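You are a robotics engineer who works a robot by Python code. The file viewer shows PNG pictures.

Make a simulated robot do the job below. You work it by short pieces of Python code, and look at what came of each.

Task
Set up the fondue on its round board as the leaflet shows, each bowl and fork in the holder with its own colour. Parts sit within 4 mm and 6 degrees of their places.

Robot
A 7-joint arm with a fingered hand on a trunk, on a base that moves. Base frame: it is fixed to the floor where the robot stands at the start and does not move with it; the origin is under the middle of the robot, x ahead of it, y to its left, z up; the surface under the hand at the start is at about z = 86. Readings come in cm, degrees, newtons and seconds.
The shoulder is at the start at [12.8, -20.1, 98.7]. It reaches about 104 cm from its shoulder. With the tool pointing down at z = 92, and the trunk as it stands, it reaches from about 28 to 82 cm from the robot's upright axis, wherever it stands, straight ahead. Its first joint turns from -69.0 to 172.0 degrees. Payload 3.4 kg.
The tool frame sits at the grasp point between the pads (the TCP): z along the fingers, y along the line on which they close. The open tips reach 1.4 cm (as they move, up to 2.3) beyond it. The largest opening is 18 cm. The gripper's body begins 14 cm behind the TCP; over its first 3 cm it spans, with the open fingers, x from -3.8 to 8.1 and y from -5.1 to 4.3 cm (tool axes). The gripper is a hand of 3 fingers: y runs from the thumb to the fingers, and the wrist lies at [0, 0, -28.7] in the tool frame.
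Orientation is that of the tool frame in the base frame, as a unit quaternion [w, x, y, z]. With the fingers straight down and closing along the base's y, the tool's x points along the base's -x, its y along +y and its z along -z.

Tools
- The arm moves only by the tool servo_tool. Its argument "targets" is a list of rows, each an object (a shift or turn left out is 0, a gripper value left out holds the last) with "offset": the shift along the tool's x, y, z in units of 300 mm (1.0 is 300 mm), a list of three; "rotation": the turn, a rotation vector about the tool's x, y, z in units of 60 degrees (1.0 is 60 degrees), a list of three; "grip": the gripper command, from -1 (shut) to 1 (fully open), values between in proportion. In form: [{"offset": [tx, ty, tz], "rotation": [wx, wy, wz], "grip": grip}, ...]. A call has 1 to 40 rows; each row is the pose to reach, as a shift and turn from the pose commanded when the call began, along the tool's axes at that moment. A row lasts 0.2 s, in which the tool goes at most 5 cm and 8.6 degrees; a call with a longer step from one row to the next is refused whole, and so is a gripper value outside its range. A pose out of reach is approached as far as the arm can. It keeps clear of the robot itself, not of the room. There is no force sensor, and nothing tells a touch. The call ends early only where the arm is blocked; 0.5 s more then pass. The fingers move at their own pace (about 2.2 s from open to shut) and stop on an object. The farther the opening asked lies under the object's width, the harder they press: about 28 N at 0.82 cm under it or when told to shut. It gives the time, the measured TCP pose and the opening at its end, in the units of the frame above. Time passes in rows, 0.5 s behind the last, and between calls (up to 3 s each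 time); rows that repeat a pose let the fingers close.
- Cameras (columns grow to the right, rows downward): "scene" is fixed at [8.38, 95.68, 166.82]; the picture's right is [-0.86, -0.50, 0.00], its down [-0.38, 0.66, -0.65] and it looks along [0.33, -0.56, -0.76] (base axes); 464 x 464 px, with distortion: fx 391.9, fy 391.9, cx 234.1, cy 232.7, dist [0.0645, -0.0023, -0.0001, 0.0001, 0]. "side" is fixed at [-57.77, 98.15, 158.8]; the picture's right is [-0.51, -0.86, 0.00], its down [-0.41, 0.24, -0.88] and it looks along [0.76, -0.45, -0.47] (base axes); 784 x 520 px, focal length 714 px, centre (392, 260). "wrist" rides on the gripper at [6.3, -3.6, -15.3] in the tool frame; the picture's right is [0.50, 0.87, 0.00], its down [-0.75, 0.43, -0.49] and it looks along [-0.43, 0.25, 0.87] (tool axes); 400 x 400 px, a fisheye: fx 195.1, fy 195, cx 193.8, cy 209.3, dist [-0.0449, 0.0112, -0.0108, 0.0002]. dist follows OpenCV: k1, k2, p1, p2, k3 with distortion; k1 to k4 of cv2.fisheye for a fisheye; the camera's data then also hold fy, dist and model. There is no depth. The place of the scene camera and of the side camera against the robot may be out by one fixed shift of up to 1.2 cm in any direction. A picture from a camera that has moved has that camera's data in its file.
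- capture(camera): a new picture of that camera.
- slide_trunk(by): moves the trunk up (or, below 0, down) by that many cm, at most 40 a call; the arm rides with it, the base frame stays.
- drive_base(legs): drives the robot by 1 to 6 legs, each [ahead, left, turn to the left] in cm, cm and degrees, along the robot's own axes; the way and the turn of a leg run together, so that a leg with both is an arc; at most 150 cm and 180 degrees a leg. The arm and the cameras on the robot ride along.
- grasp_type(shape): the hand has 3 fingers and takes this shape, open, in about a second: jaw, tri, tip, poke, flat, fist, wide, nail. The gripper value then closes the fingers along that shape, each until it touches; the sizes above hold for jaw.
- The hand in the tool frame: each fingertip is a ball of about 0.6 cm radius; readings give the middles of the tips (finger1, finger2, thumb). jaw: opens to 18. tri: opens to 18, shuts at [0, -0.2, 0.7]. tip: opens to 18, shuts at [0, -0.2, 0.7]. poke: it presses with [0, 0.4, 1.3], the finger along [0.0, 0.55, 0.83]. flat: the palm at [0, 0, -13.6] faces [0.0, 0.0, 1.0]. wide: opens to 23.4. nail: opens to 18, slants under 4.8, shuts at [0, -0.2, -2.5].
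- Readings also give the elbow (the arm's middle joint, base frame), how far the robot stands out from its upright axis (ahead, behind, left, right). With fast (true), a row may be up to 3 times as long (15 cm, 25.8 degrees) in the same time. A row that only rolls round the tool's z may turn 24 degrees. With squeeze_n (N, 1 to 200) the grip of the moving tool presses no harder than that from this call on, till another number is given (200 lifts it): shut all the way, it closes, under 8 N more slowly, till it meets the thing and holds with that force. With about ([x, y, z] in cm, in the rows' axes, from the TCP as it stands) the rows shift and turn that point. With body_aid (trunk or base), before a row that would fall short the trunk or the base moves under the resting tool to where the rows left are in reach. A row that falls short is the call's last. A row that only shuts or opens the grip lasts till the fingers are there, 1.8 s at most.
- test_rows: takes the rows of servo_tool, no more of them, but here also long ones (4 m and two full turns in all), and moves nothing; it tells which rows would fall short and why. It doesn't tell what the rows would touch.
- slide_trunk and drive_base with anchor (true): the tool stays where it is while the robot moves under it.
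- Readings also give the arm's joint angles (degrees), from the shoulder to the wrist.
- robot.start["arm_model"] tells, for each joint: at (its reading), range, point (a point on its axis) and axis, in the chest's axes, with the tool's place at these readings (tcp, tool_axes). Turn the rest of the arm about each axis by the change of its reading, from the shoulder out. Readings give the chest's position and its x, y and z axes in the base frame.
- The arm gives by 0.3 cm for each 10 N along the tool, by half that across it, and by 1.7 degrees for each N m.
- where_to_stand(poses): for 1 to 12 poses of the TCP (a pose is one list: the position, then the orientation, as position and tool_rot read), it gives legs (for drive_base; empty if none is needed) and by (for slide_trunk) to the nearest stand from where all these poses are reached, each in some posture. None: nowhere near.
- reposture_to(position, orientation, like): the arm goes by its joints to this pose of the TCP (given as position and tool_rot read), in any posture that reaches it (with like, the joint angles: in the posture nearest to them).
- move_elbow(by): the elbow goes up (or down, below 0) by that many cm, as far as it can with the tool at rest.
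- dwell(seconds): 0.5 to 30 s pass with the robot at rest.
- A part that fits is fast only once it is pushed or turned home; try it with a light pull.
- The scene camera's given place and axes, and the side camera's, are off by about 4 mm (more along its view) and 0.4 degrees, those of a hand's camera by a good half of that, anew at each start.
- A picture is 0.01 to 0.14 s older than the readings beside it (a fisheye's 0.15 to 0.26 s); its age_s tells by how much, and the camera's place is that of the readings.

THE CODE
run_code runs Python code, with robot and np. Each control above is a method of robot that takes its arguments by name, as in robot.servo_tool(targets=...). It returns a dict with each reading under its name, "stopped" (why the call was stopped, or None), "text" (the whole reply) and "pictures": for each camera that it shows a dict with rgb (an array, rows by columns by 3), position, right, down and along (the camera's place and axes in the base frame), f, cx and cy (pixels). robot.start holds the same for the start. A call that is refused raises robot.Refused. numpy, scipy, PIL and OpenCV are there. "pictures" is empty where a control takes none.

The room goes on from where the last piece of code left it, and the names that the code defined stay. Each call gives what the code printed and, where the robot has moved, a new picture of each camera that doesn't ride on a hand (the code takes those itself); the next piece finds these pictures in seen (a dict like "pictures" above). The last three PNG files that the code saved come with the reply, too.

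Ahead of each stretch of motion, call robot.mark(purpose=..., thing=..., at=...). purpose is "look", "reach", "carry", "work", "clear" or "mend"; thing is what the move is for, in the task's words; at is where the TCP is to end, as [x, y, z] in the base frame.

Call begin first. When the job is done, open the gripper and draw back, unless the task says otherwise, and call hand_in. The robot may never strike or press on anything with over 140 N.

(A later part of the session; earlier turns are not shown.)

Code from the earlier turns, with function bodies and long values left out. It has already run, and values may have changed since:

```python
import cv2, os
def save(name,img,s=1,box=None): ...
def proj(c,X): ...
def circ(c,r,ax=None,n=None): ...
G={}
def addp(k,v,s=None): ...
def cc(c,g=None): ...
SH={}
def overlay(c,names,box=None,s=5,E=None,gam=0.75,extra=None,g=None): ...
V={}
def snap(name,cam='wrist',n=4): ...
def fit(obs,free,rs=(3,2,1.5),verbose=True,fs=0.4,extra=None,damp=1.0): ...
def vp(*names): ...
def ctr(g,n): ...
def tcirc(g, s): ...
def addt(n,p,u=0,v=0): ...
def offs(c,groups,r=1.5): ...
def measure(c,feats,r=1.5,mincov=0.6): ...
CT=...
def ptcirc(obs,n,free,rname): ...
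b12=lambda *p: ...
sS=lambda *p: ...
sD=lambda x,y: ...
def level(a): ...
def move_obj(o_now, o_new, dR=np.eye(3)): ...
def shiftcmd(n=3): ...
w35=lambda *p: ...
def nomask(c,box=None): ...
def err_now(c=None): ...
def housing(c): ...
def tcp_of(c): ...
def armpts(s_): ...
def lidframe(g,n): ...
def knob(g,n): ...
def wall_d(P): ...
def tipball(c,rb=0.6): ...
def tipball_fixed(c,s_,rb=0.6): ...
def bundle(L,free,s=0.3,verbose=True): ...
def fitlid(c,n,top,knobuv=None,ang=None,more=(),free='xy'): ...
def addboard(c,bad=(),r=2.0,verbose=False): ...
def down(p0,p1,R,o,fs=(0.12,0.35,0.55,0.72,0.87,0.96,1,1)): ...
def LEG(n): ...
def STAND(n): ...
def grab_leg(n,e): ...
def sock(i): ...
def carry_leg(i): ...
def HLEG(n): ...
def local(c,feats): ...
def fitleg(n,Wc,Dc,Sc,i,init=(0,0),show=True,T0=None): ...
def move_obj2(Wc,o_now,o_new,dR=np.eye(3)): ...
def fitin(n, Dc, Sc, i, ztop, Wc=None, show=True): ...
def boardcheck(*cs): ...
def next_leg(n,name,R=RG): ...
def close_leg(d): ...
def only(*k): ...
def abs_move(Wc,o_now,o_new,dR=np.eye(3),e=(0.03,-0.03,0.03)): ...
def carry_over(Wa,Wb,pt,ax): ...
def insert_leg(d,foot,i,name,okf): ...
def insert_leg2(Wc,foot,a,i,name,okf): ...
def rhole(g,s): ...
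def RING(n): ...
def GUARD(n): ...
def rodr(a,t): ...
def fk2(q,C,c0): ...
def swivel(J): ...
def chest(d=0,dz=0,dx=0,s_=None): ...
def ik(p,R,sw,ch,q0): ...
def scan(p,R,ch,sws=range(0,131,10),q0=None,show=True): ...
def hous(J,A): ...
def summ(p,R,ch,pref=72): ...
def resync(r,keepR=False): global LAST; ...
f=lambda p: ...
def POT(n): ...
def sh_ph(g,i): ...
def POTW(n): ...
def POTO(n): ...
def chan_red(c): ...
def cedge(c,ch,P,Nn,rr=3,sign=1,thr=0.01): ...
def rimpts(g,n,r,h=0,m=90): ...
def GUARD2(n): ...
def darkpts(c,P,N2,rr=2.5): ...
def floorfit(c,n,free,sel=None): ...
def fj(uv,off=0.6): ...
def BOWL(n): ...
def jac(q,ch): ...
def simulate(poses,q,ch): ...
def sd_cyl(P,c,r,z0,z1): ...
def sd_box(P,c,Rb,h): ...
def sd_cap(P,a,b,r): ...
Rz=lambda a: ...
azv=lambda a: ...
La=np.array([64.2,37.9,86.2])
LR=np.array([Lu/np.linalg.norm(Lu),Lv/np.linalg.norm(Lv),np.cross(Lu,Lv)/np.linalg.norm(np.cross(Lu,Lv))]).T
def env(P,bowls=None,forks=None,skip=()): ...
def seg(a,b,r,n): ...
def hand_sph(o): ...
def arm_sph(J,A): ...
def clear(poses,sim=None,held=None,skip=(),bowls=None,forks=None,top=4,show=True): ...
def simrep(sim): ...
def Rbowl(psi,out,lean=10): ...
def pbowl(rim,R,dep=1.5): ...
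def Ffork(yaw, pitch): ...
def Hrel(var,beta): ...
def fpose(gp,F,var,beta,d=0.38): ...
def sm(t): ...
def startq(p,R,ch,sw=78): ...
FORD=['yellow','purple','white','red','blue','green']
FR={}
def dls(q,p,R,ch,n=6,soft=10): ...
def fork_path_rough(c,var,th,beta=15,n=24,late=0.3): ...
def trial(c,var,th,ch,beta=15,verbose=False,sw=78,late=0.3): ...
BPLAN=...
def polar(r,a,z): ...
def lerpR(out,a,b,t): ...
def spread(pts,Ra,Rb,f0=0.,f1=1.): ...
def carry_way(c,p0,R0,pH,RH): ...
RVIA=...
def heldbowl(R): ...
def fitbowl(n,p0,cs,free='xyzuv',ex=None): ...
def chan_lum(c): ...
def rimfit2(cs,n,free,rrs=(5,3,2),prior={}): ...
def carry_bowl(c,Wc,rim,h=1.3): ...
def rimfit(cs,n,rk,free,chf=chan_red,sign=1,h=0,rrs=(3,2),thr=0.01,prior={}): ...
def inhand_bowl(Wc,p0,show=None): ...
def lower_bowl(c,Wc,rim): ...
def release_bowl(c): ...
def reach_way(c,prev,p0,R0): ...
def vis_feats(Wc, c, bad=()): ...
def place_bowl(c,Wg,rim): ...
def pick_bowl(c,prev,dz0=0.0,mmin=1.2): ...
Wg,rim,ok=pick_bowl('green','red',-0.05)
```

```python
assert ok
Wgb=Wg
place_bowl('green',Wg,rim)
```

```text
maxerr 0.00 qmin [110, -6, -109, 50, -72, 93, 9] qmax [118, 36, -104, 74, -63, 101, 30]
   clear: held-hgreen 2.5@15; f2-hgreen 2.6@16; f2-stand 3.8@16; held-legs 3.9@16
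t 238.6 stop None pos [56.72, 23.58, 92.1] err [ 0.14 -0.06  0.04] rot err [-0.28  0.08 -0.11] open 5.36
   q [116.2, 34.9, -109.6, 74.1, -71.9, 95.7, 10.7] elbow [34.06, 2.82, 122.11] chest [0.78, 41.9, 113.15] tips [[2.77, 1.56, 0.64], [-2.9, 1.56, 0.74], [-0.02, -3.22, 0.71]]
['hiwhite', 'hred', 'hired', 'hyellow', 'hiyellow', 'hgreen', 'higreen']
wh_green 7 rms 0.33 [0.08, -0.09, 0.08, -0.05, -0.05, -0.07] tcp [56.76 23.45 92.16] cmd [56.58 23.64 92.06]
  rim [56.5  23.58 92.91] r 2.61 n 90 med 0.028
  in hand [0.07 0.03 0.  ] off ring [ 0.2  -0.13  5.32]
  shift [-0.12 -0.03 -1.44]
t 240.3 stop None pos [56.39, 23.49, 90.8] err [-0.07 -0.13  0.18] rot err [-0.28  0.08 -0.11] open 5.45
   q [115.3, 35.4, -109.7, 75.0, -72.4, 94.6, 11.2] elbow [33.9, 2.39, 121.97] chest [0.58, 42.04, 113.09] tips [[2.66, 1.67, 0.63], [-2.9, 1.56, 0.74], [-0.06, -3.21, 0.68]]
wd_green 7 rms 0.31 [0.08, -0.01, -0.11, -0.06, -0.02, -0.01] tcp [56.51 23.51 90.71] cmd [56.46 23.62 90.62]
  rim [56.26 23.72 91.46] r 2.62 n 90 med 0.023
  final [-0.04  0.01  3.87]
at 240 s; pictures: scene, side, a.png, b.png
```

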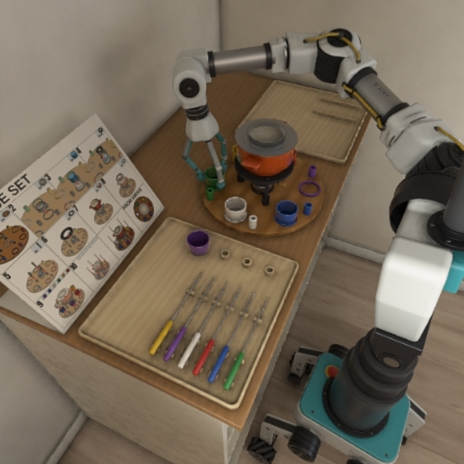

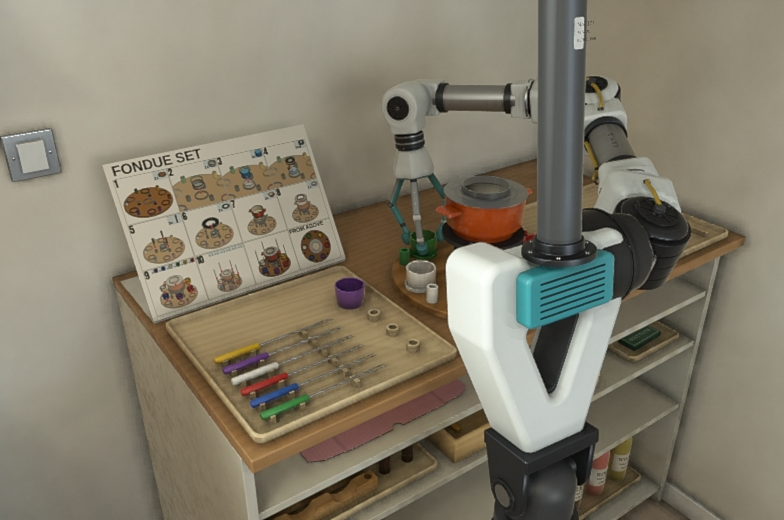

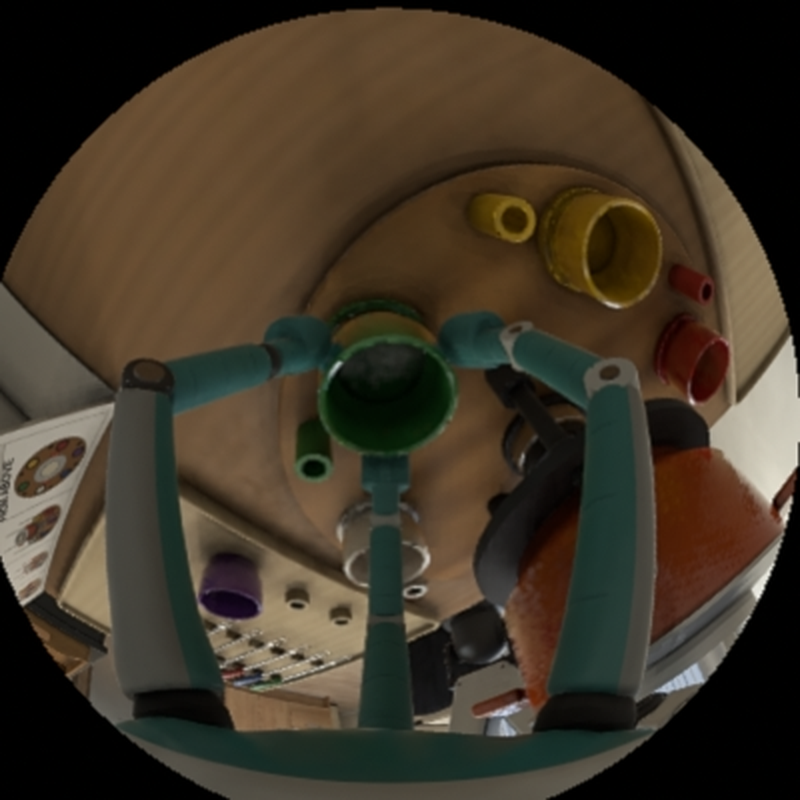

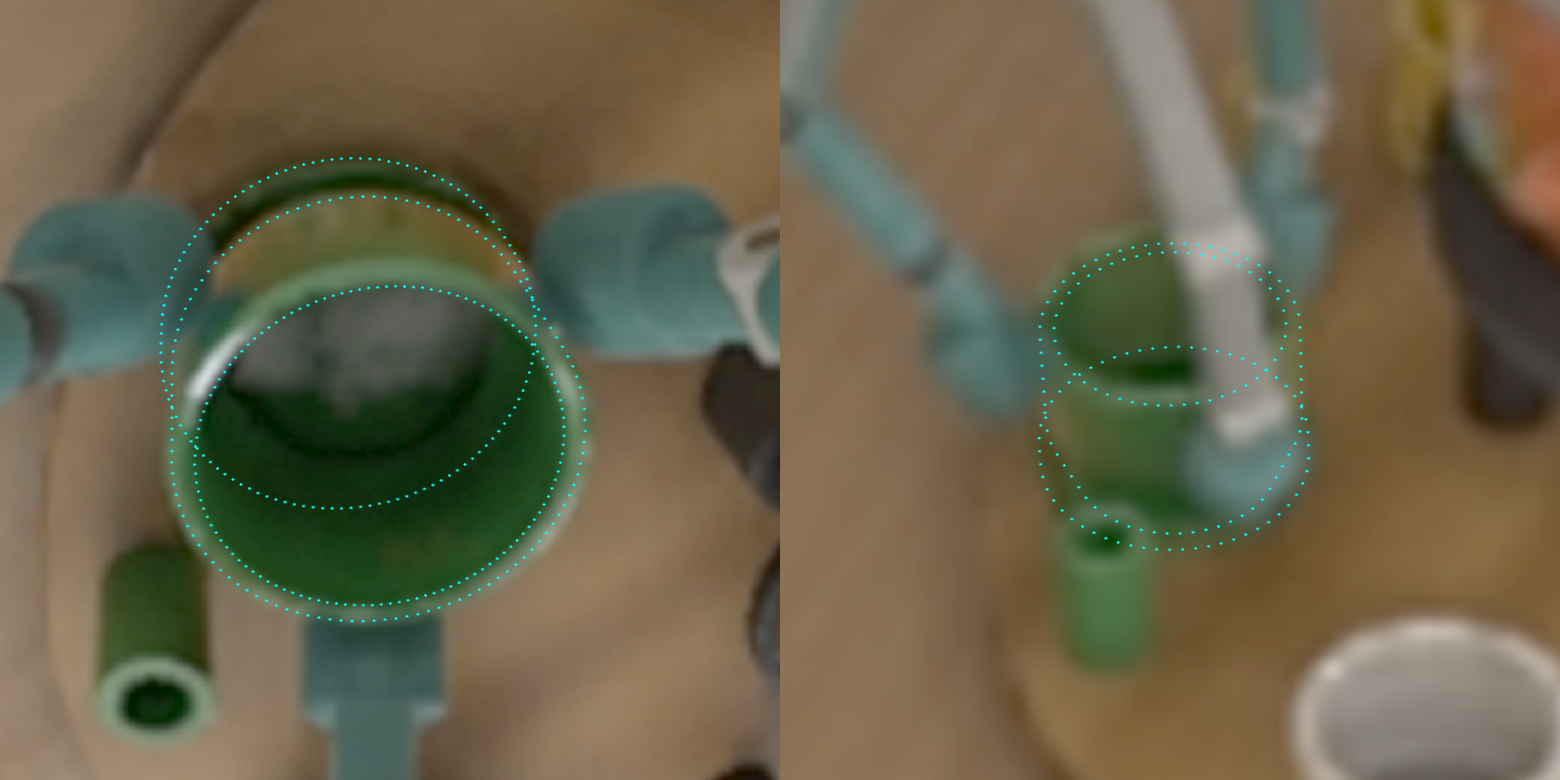

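```python
release_bowl('green')
Wg,rim,ok=pick_bowl('purple','green',-0.05)
```

```text
maxerr 0.00 qmin [118, 22, -113, 69, -76, 67, 9] qmax [128, 34, -108, 103, -65, 98, 110]
   clear: f2-hgreen 2.5@0; f2-stand 4.0@0; f1-stand 4.1@0; f1-hyellow 4.3@0
t 247.8 stop None pos [47.44, 46.05, 89.7] err [ 0.13  0.08 -0.  ] rot err [-0.03 -0.01 -0.17] open 5.39
   q [124.0, 21.9, -112.6, 102.7, -76.6, 67.4, 110.2] elbow [35.94, 10.66, 127.93] chest [0.66, 42.13, 113.2] tips [[2.89, 1.64, 0.61], [-2.83, 1.64, 0.72], [-0.01, -3.32, 0.69]]
  rim [47.46 46.03 90.58] r 2.58 n 90 med 0.015
True
at 248 s; pictures: scene, side, a.png
```

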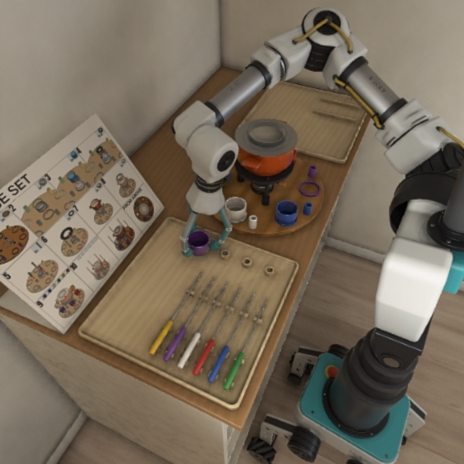

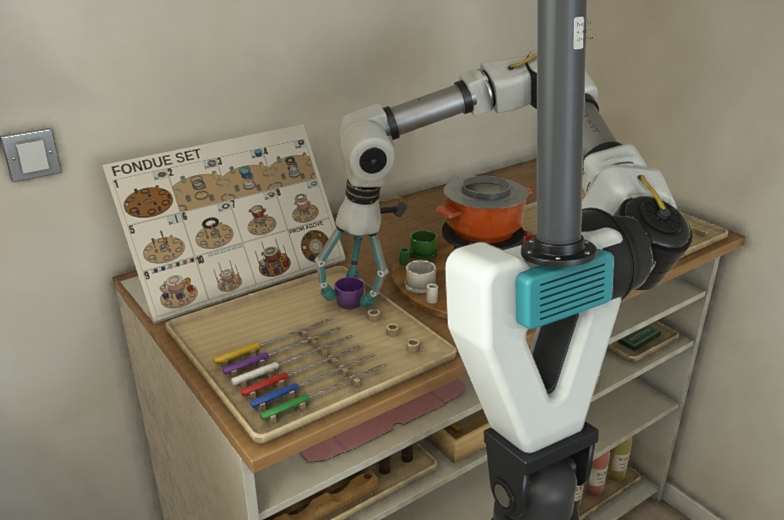

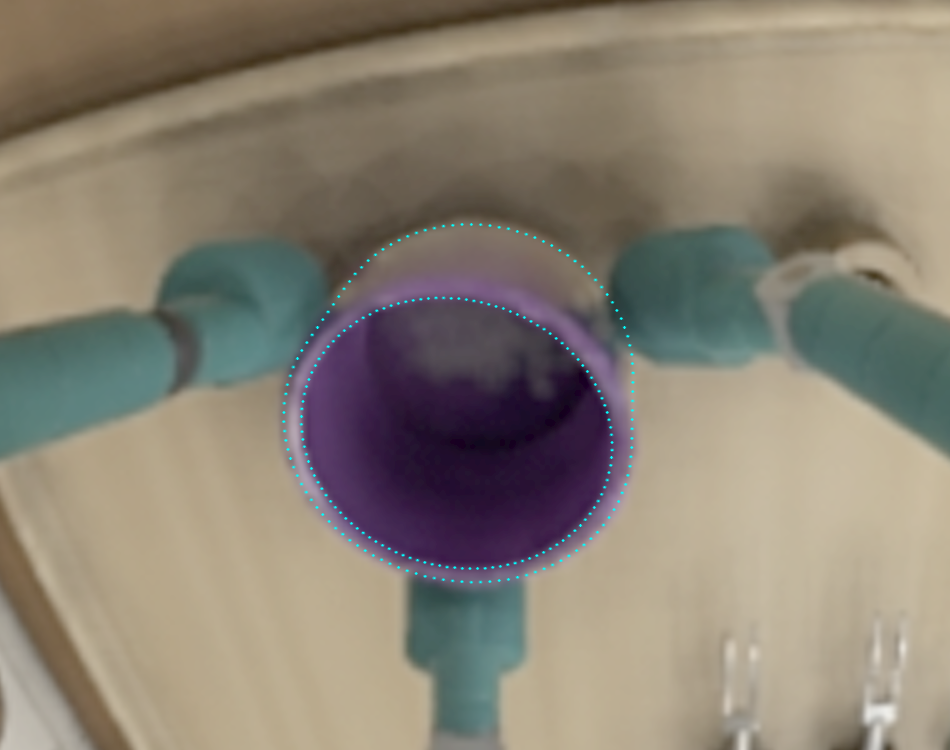

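```python
assert ok
Wpb=Wg
place_bowl('purple',Wg,rim)
```

```text
maxerr 0.00 qmin [124, 22, -115, 102, -83, 68, 78] qmax [152, 94, -100, 135, -58, 110, 110]
   clear: held-hpurple 2.3@21; th-hpurple 2.6@23; th-stand 3.7@23; f2-stand 3.8@23
t 253.2 stop None pos [31.22, 11.85, 92.09] err [ 0.02 -0.05  0.1 ] rot err [-0.03 -0.01 -0.17] open 5.34
   q [130.2, 91.8, -106.6, 135.0, -83.1, 92.5, 78.6] elbow [4.16, -16.23, 113.08] chest [0.42, 41.72, 113.17] tips [[2.89, 1.64, 0.61], [-2.65, 1.64, 0.61], [-0.02, -3.17, 0.65]]
['hwhite', 'hiwhite', 'hblue', 'hiblue', 'hpurple', 'hipurple', 'hired']
wh_purple 7 rms 0.24 [0.07, -0.05, -0.1, -0.04, -0.01, 0.01] tcp [31.27 11.72 91.99] cmd [31.2  11.9  91.99]
  rim [31.2  11.76 92.8 ] r 2.62 n 90 med 0.019
  in hand [-0.12  0.    0.  ] off ring [-0.1  -0.15  5.21]
  shift [ 0.07  0.01 -1.44]
t 254.7 stop None pos [31.28, 11.9, 90.76] err [ 0.01 -0.01  0.21] rot err [-0.03 -0.01 -0.17] open 5.36
   q [128.5, 92.3, -107.4, 135.4, -84.8, 90.8, 78.3] elbow [3.75, -16.32, 112.85] chest [0.37, 41.84, 113.31] tips [[2.89, 1.64, 0.61], [-2.65, 1.64, 0.61], [0.07, -3.18, 0.62]]
wd_purple 7 rms 0.22 [0.03, -0.02, -0.08, -0.02, -0.01, -0.07] tcp [31.28 11.81 90.69] cmd [31.27 11.91 90.55]
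  rim [31.23 11.94 91.5 ] r 2.63 n 90 med 0.024
  final [-0.07  0.02  3.91]
at 255 s; pictures: scene, side, a.png, b.png
```

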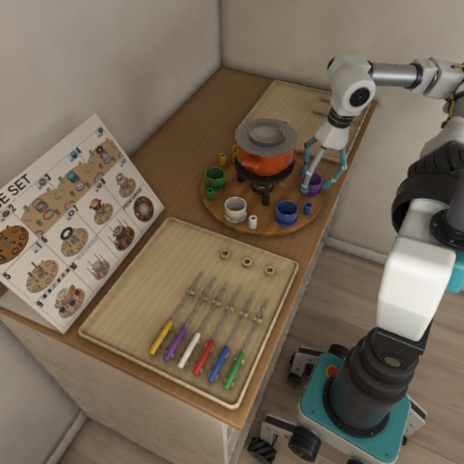

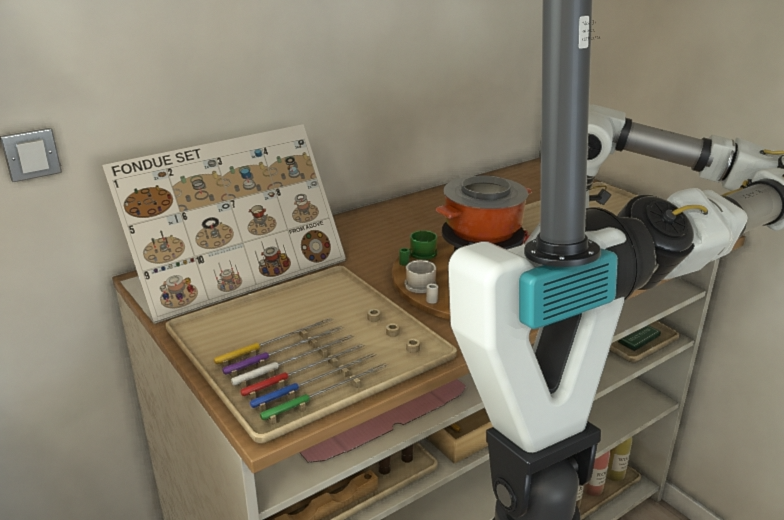

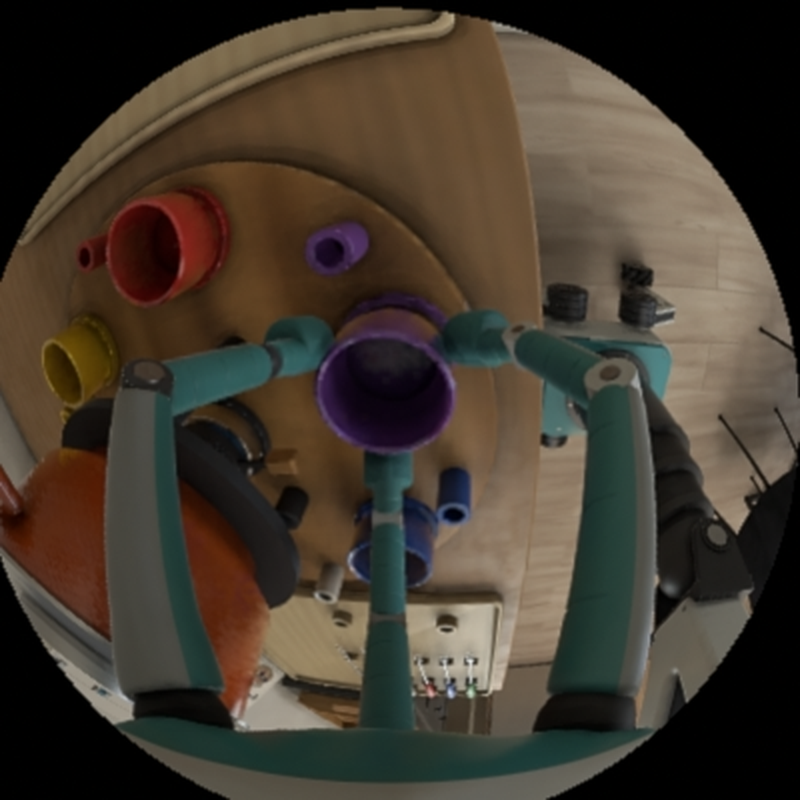

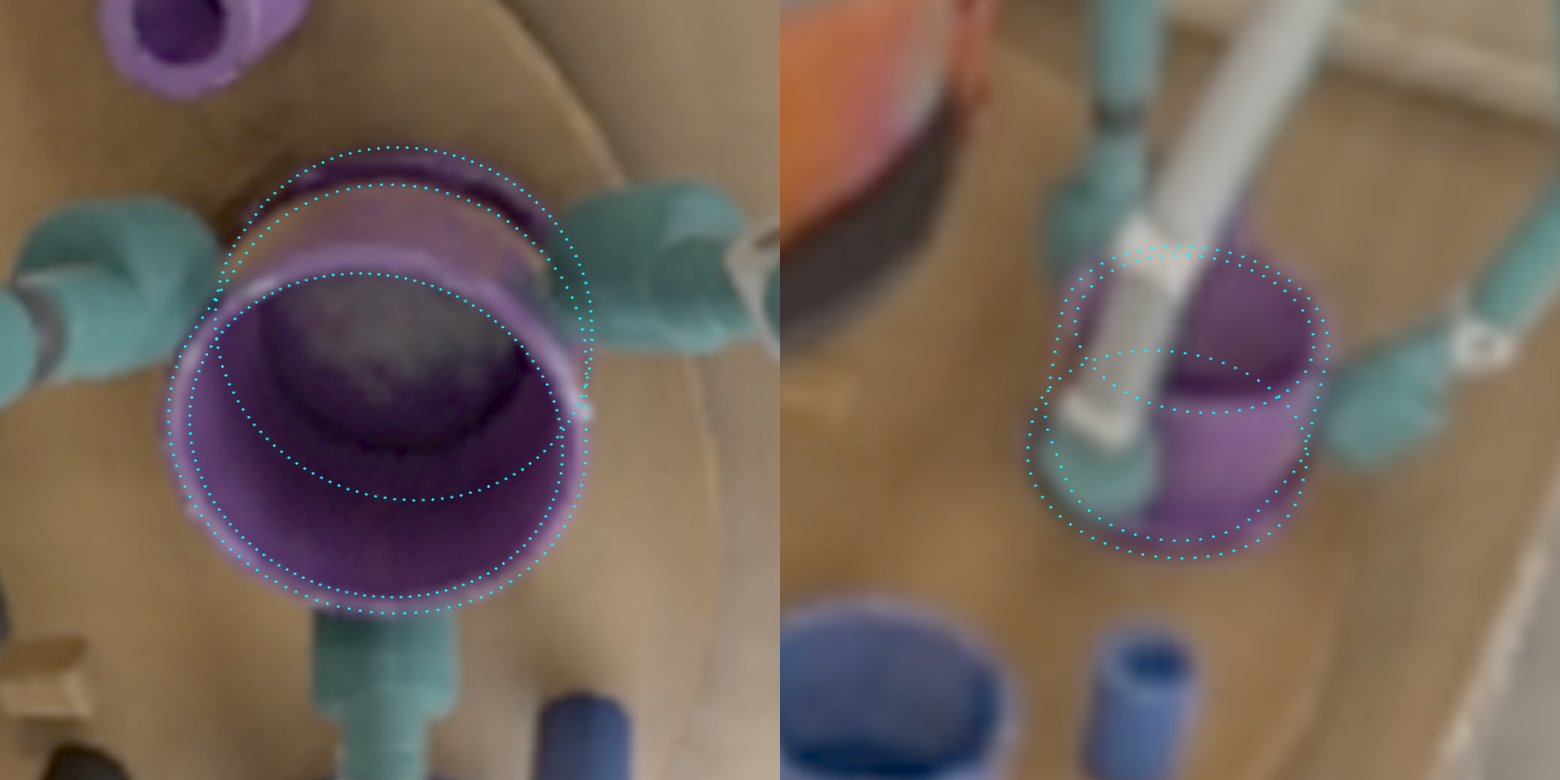

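```python
def leaf(c,u0,u1,v0,v1,res=0.03):
    us=np.arange(u1,u0,-res); vs=np.arange(v1,v0,-res); U,Vv=np.meshgrid(us,vs)
    X=La+np.outer(U.ravel(),LR[:,0])+np.outer(Vv.ravel(),LR[:,1]); uv=proj(cc(c),X).astype(np.float32)
    return cv2.remap(c['rgb'],uv[:,0].reshape(U.shape),uv[:,1].reshape(U.shape),cv2.INTER_CUBIC)
save('a.png',np.vstack([leaf(V[k],0,42,0,11) for k in ('wb_yellow','wb_red','wb_green','wb_blue')]))
save('b.png',np.hstack([V['wb_yellow']['rgb'],V['wb_red']['rgb']]),2)
save('c.png',np.hstack([V['wb_green']['rgb'],V['wb_purple']['rgb']]),2)
```

```text
at 255 s; pictures: a.png, b.png, c.png
```

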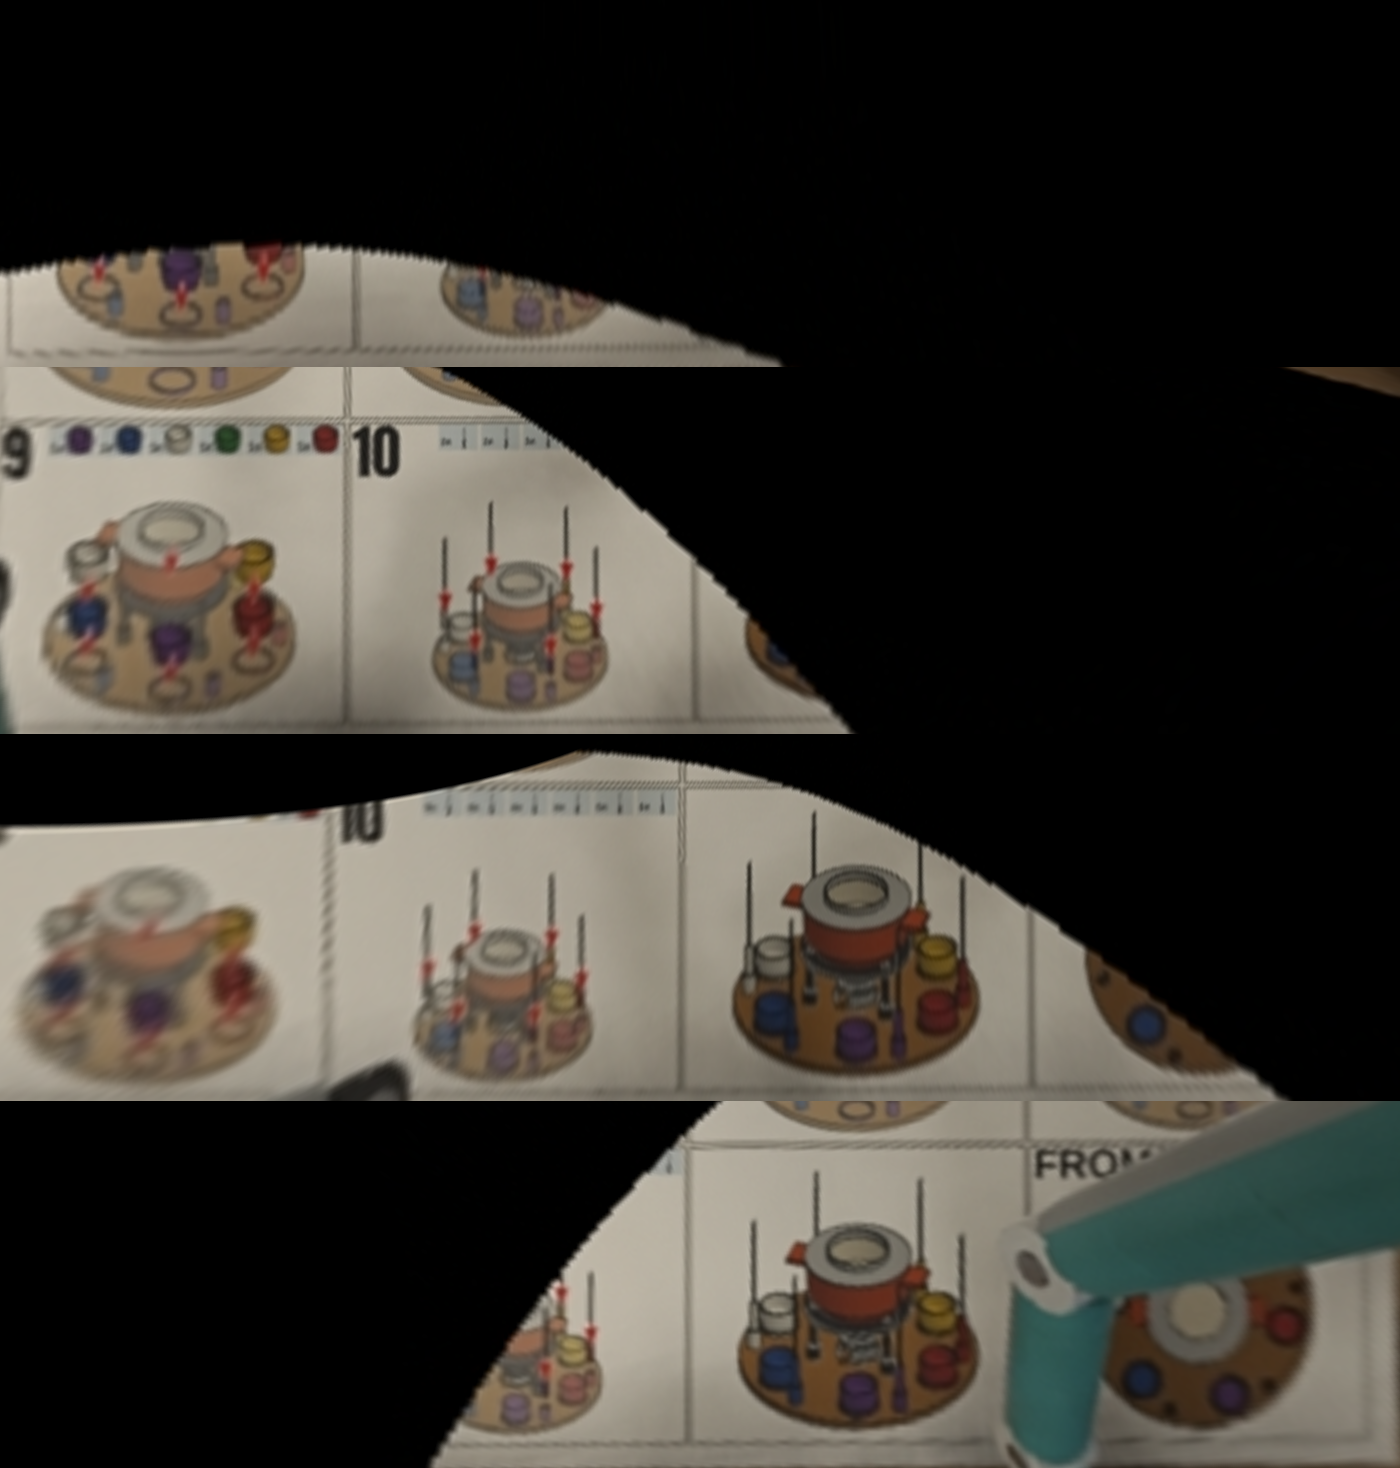

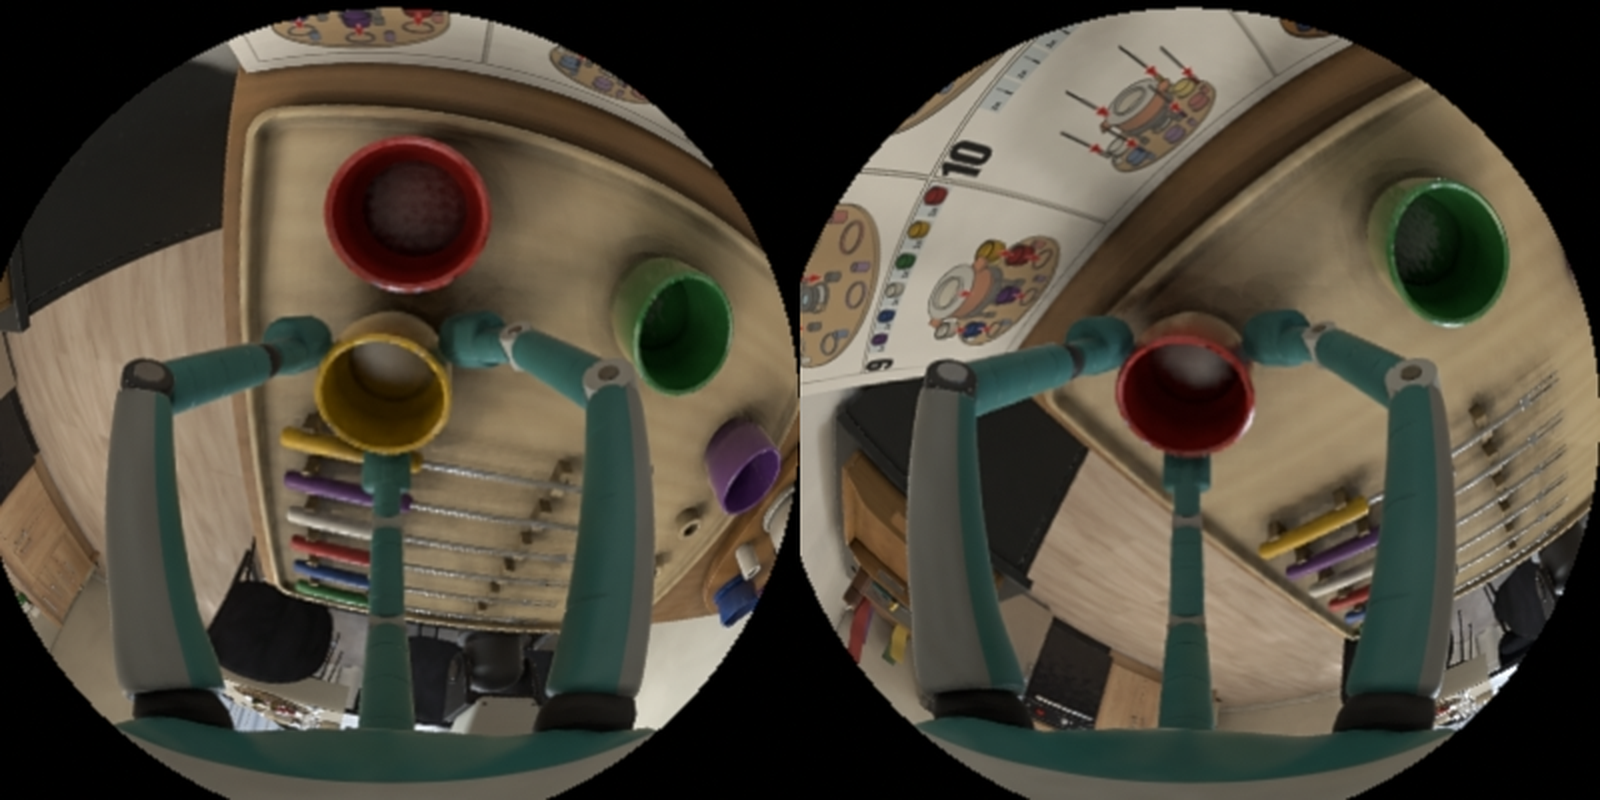

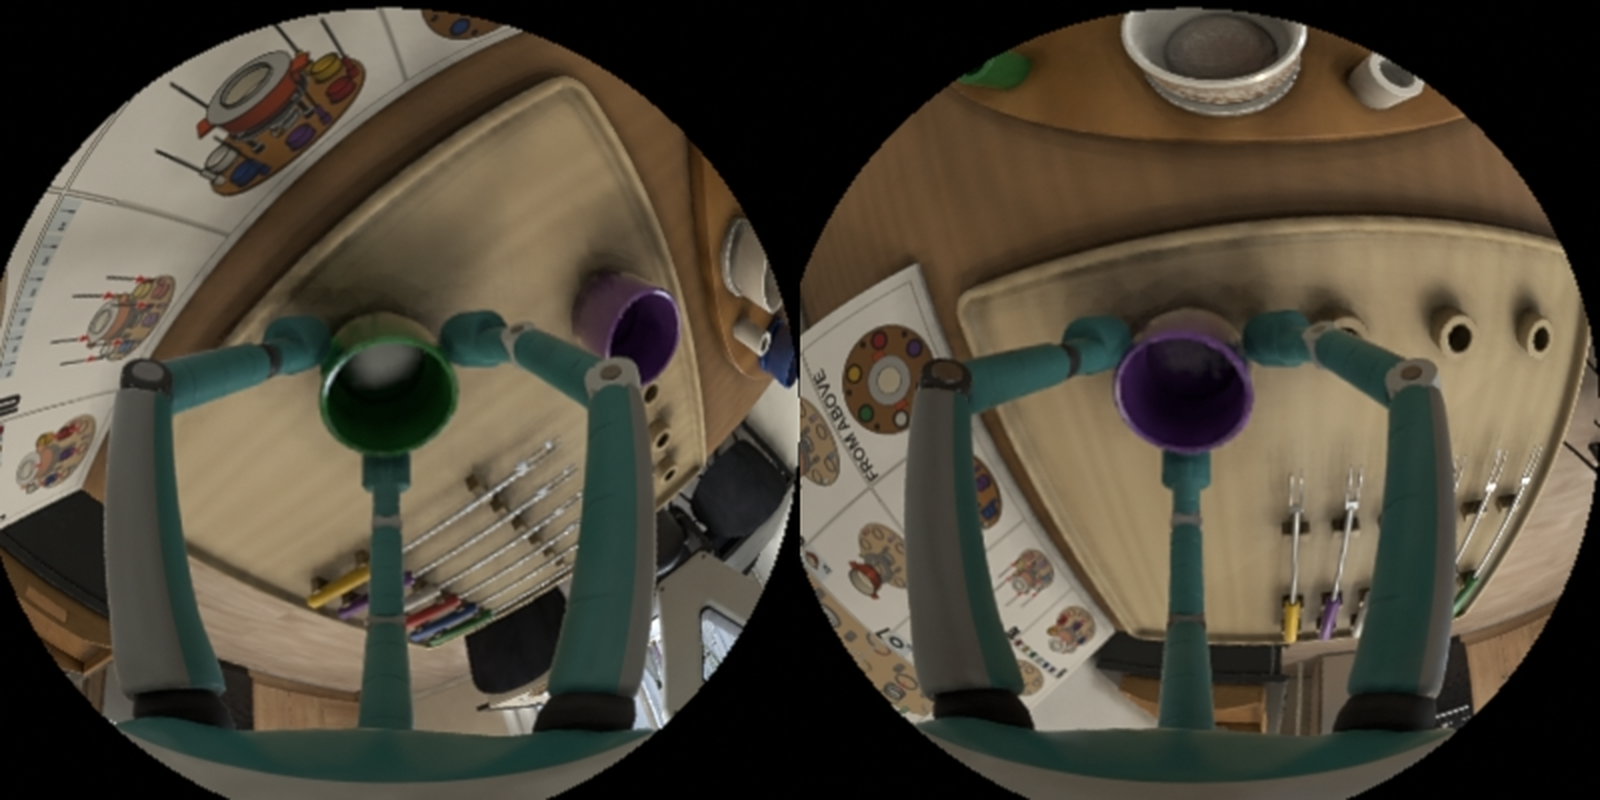

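```python
FD={}
def addf(n,E,d):
    d=np.array(d,float)/np.linalg.norm(d); e1=np.cross(d,[0,0,1.]) if abs(d[2])<0.9 else np.cross(d,[0,1.,0]); e1/=np.linalg.norm(e1); FD[n]=(d,e1,np.cross(e1,d))
    for k,x in zip('xyzpq',list(E)+[0,0]): addp(n+k,x)
    return [n+k for k in 'xyzpq']
def fdir(g,n): d,e1,e2=FD[n]; v=d+e1*g[n+'p']/10+e2*g[n+'q']/10; return v/np.linalg.norm(v)
def sh_fk(g,i):
    n,part=i.split(':'); E=ctr(g,n); d=fdir(g,n)
    if part=='h': return ('hull',[circ(E+d*s,r,d,24) for s,r in ((0,g['fr']-g['fc']),(g['fc'],g['fr']),(g['fl']-g['fc'],g['fr']),(g['fl'],g['fr']-g['fc']))])
SH['fk']=sh_fk
for k,v in dict(fr=0.55,fl=8.0,fc=0.12,fs=0.16,fL=22.5).items(): addp(k,v)
for c in FORD: addf('F'+c,FR[c][0]*[1,1,0]+[0,0,87.88]+azv(-84.6)*-0.1,azv(-84.6))
```

```text
at 255 s; pictures: none, as the robot has not moved
```

```python
from scipy.ndimage import binary_dilation
def handmask(c,o=None):
    # mask the fingers by projecting the hand model into a wrist picture
    P,r,N=hand_sph(c['st']['opening'] if o is None else o); t=cc(CT); m=np.zeros((400,400),np.uint8)
    for p,rr,nm in zip(P,r,N):
        if nm in('cam','palm'): continue
        u=proj(t,p)[0]; d=np.linalg.norm(p-t['position']); cv2.circle(m,(int(u[0]),int(u[1])),int((rr+0.35)/d*195*1.2)+2,1,-1)
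    d=dict(c); d['mask']=c['mask']|(m>0); return d
Sb=V['Sppurple']; Db=snap('D21','side')
Wv=dict(yellow=['wb_yellow','wb_red','wb_green','w18'],purple=['wb_yellow','wb_red','w18'],white=['wb_yellow','w18'],red=['wb_yellow','w18'],blue=['wb_yellow','w18'],green=['w18'])
obs=[(nomask(Sb),[f'fk_F{c}:h' for c in FORD]),(nomask(Db),[f'fk_F{c}:h' for c in FORD])]
WM={}
for k in ('wb_yellow','wb_red','wb_green','w18'):
    WM[k]=handmask(V[k])
    if k=='wb_yellow': cv2.circle(mm:=np.zeros((400,400),np.uint8),(192,193),39,1,-1); WM[k]['mask']|=mm>0
    obs.append((WM[k],[f'fk_F{c}:h' for c in FORD if k in Wv[c]]))
free=['F'+c+a for c in FORD for a in 'xyzp']+['fr','fl']+[k for v in WM for k in vp(v)]
fit(obs,free,rs=(2,1.5,1.2),extra=lambda g:[(g['F'+c+'z']-g['Fyellowz'])*50 for c in FORD]+[(g['F'+c+'p']-g['Fyellowp'])*15 for c in FORD])
ex=np.vstack([ctr(G,'F'+c)+np.outer(np.arange(8.5,22.6,1.),fdir(G,'F'+c)) for c in FORD]); N=[f'fk_F{c}:h' for c in FORD]
save('a.png',overlay(V['wb_yellow'],N,box=[125,200,305,320],s=8,gam=0.6,extra=ex))
save('b.png',overlay(V['w18'],N,box=[10,80,150,220],s=8,gam=0.6,extra=ex))
save('c.png',overlay(Db,N,box=[205,310,395,430],s=8,gam=0.7,extra=ex))
```

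```text
Fyellowx 40.15±0.03; Fyellowy 74.65±0.04; Fyellowz 87.97±0.02; Fyellowp 0.10±0.04; Fpurplex 36.81±0.03; Fpurpley 74.35±0.04; Fpurplez 87.98±0.02; Fpurplep 0.09±0.06; Fwhitex 33.37±0.03; Fwhitey 74.05±0.05; Fwhitez 87.96±0.02; Fwhitep 0.10±0.05; Fredx 29.99±0.03; Fredy 73.79±0.05; Fredz 87.98±0.02; Fredp 0.10±0.06; Fbluex 26.62±0.03; Fbluey 73.44±0.05; Fbluez 87.97±0.02; Fbluep 0.11±0.06; Fgreenx 23.24±0.03; Fgreeny 73.06±0.05; Fgreenz 87.97±0.02; Fgreenp 0.10±0.06; fr 0.56±0.01; fl 7.76±0.04; wb_yellowt0 0.11±0.06; wb_yellowt1 0.01±0.05; wb_yellowt2 -0.13±0.06; wb_yellowr0 -0.07±0.09; wb_yellowr1 -0.02±0.09; wb_yellowr2 -0.00±0.10; wb_redt0 0.06±0.07; wb_redt1 0.03±0.07; wb_redt2 -0.08±0.07; wb_redr0 -0.05±0.09; wb_redr1 0.04±0.09; wb_redr2 0.00±0.10; wb_greent0 0.05±0.08; wb_greent1 -0.03±0.08; wb_greent2 -0.11±0.07; wb_greenr0 -0.08±0.09; wb_greenr1 0.01±0.09; wb_greenr2 -0.02±0.10; w18t0 -0.05±0.05; w18t1 0.05±0.06; w18t2 -0.02±0.06; w18r0 0.00±0.09; w18r1 0.02±0.08; w18r2 0.02±0.09
med px [0.19, 0.35, 0.34, 0.36, 0.44, 0.27]
at 255 s; pictures: a.png, b.png, c.png
```

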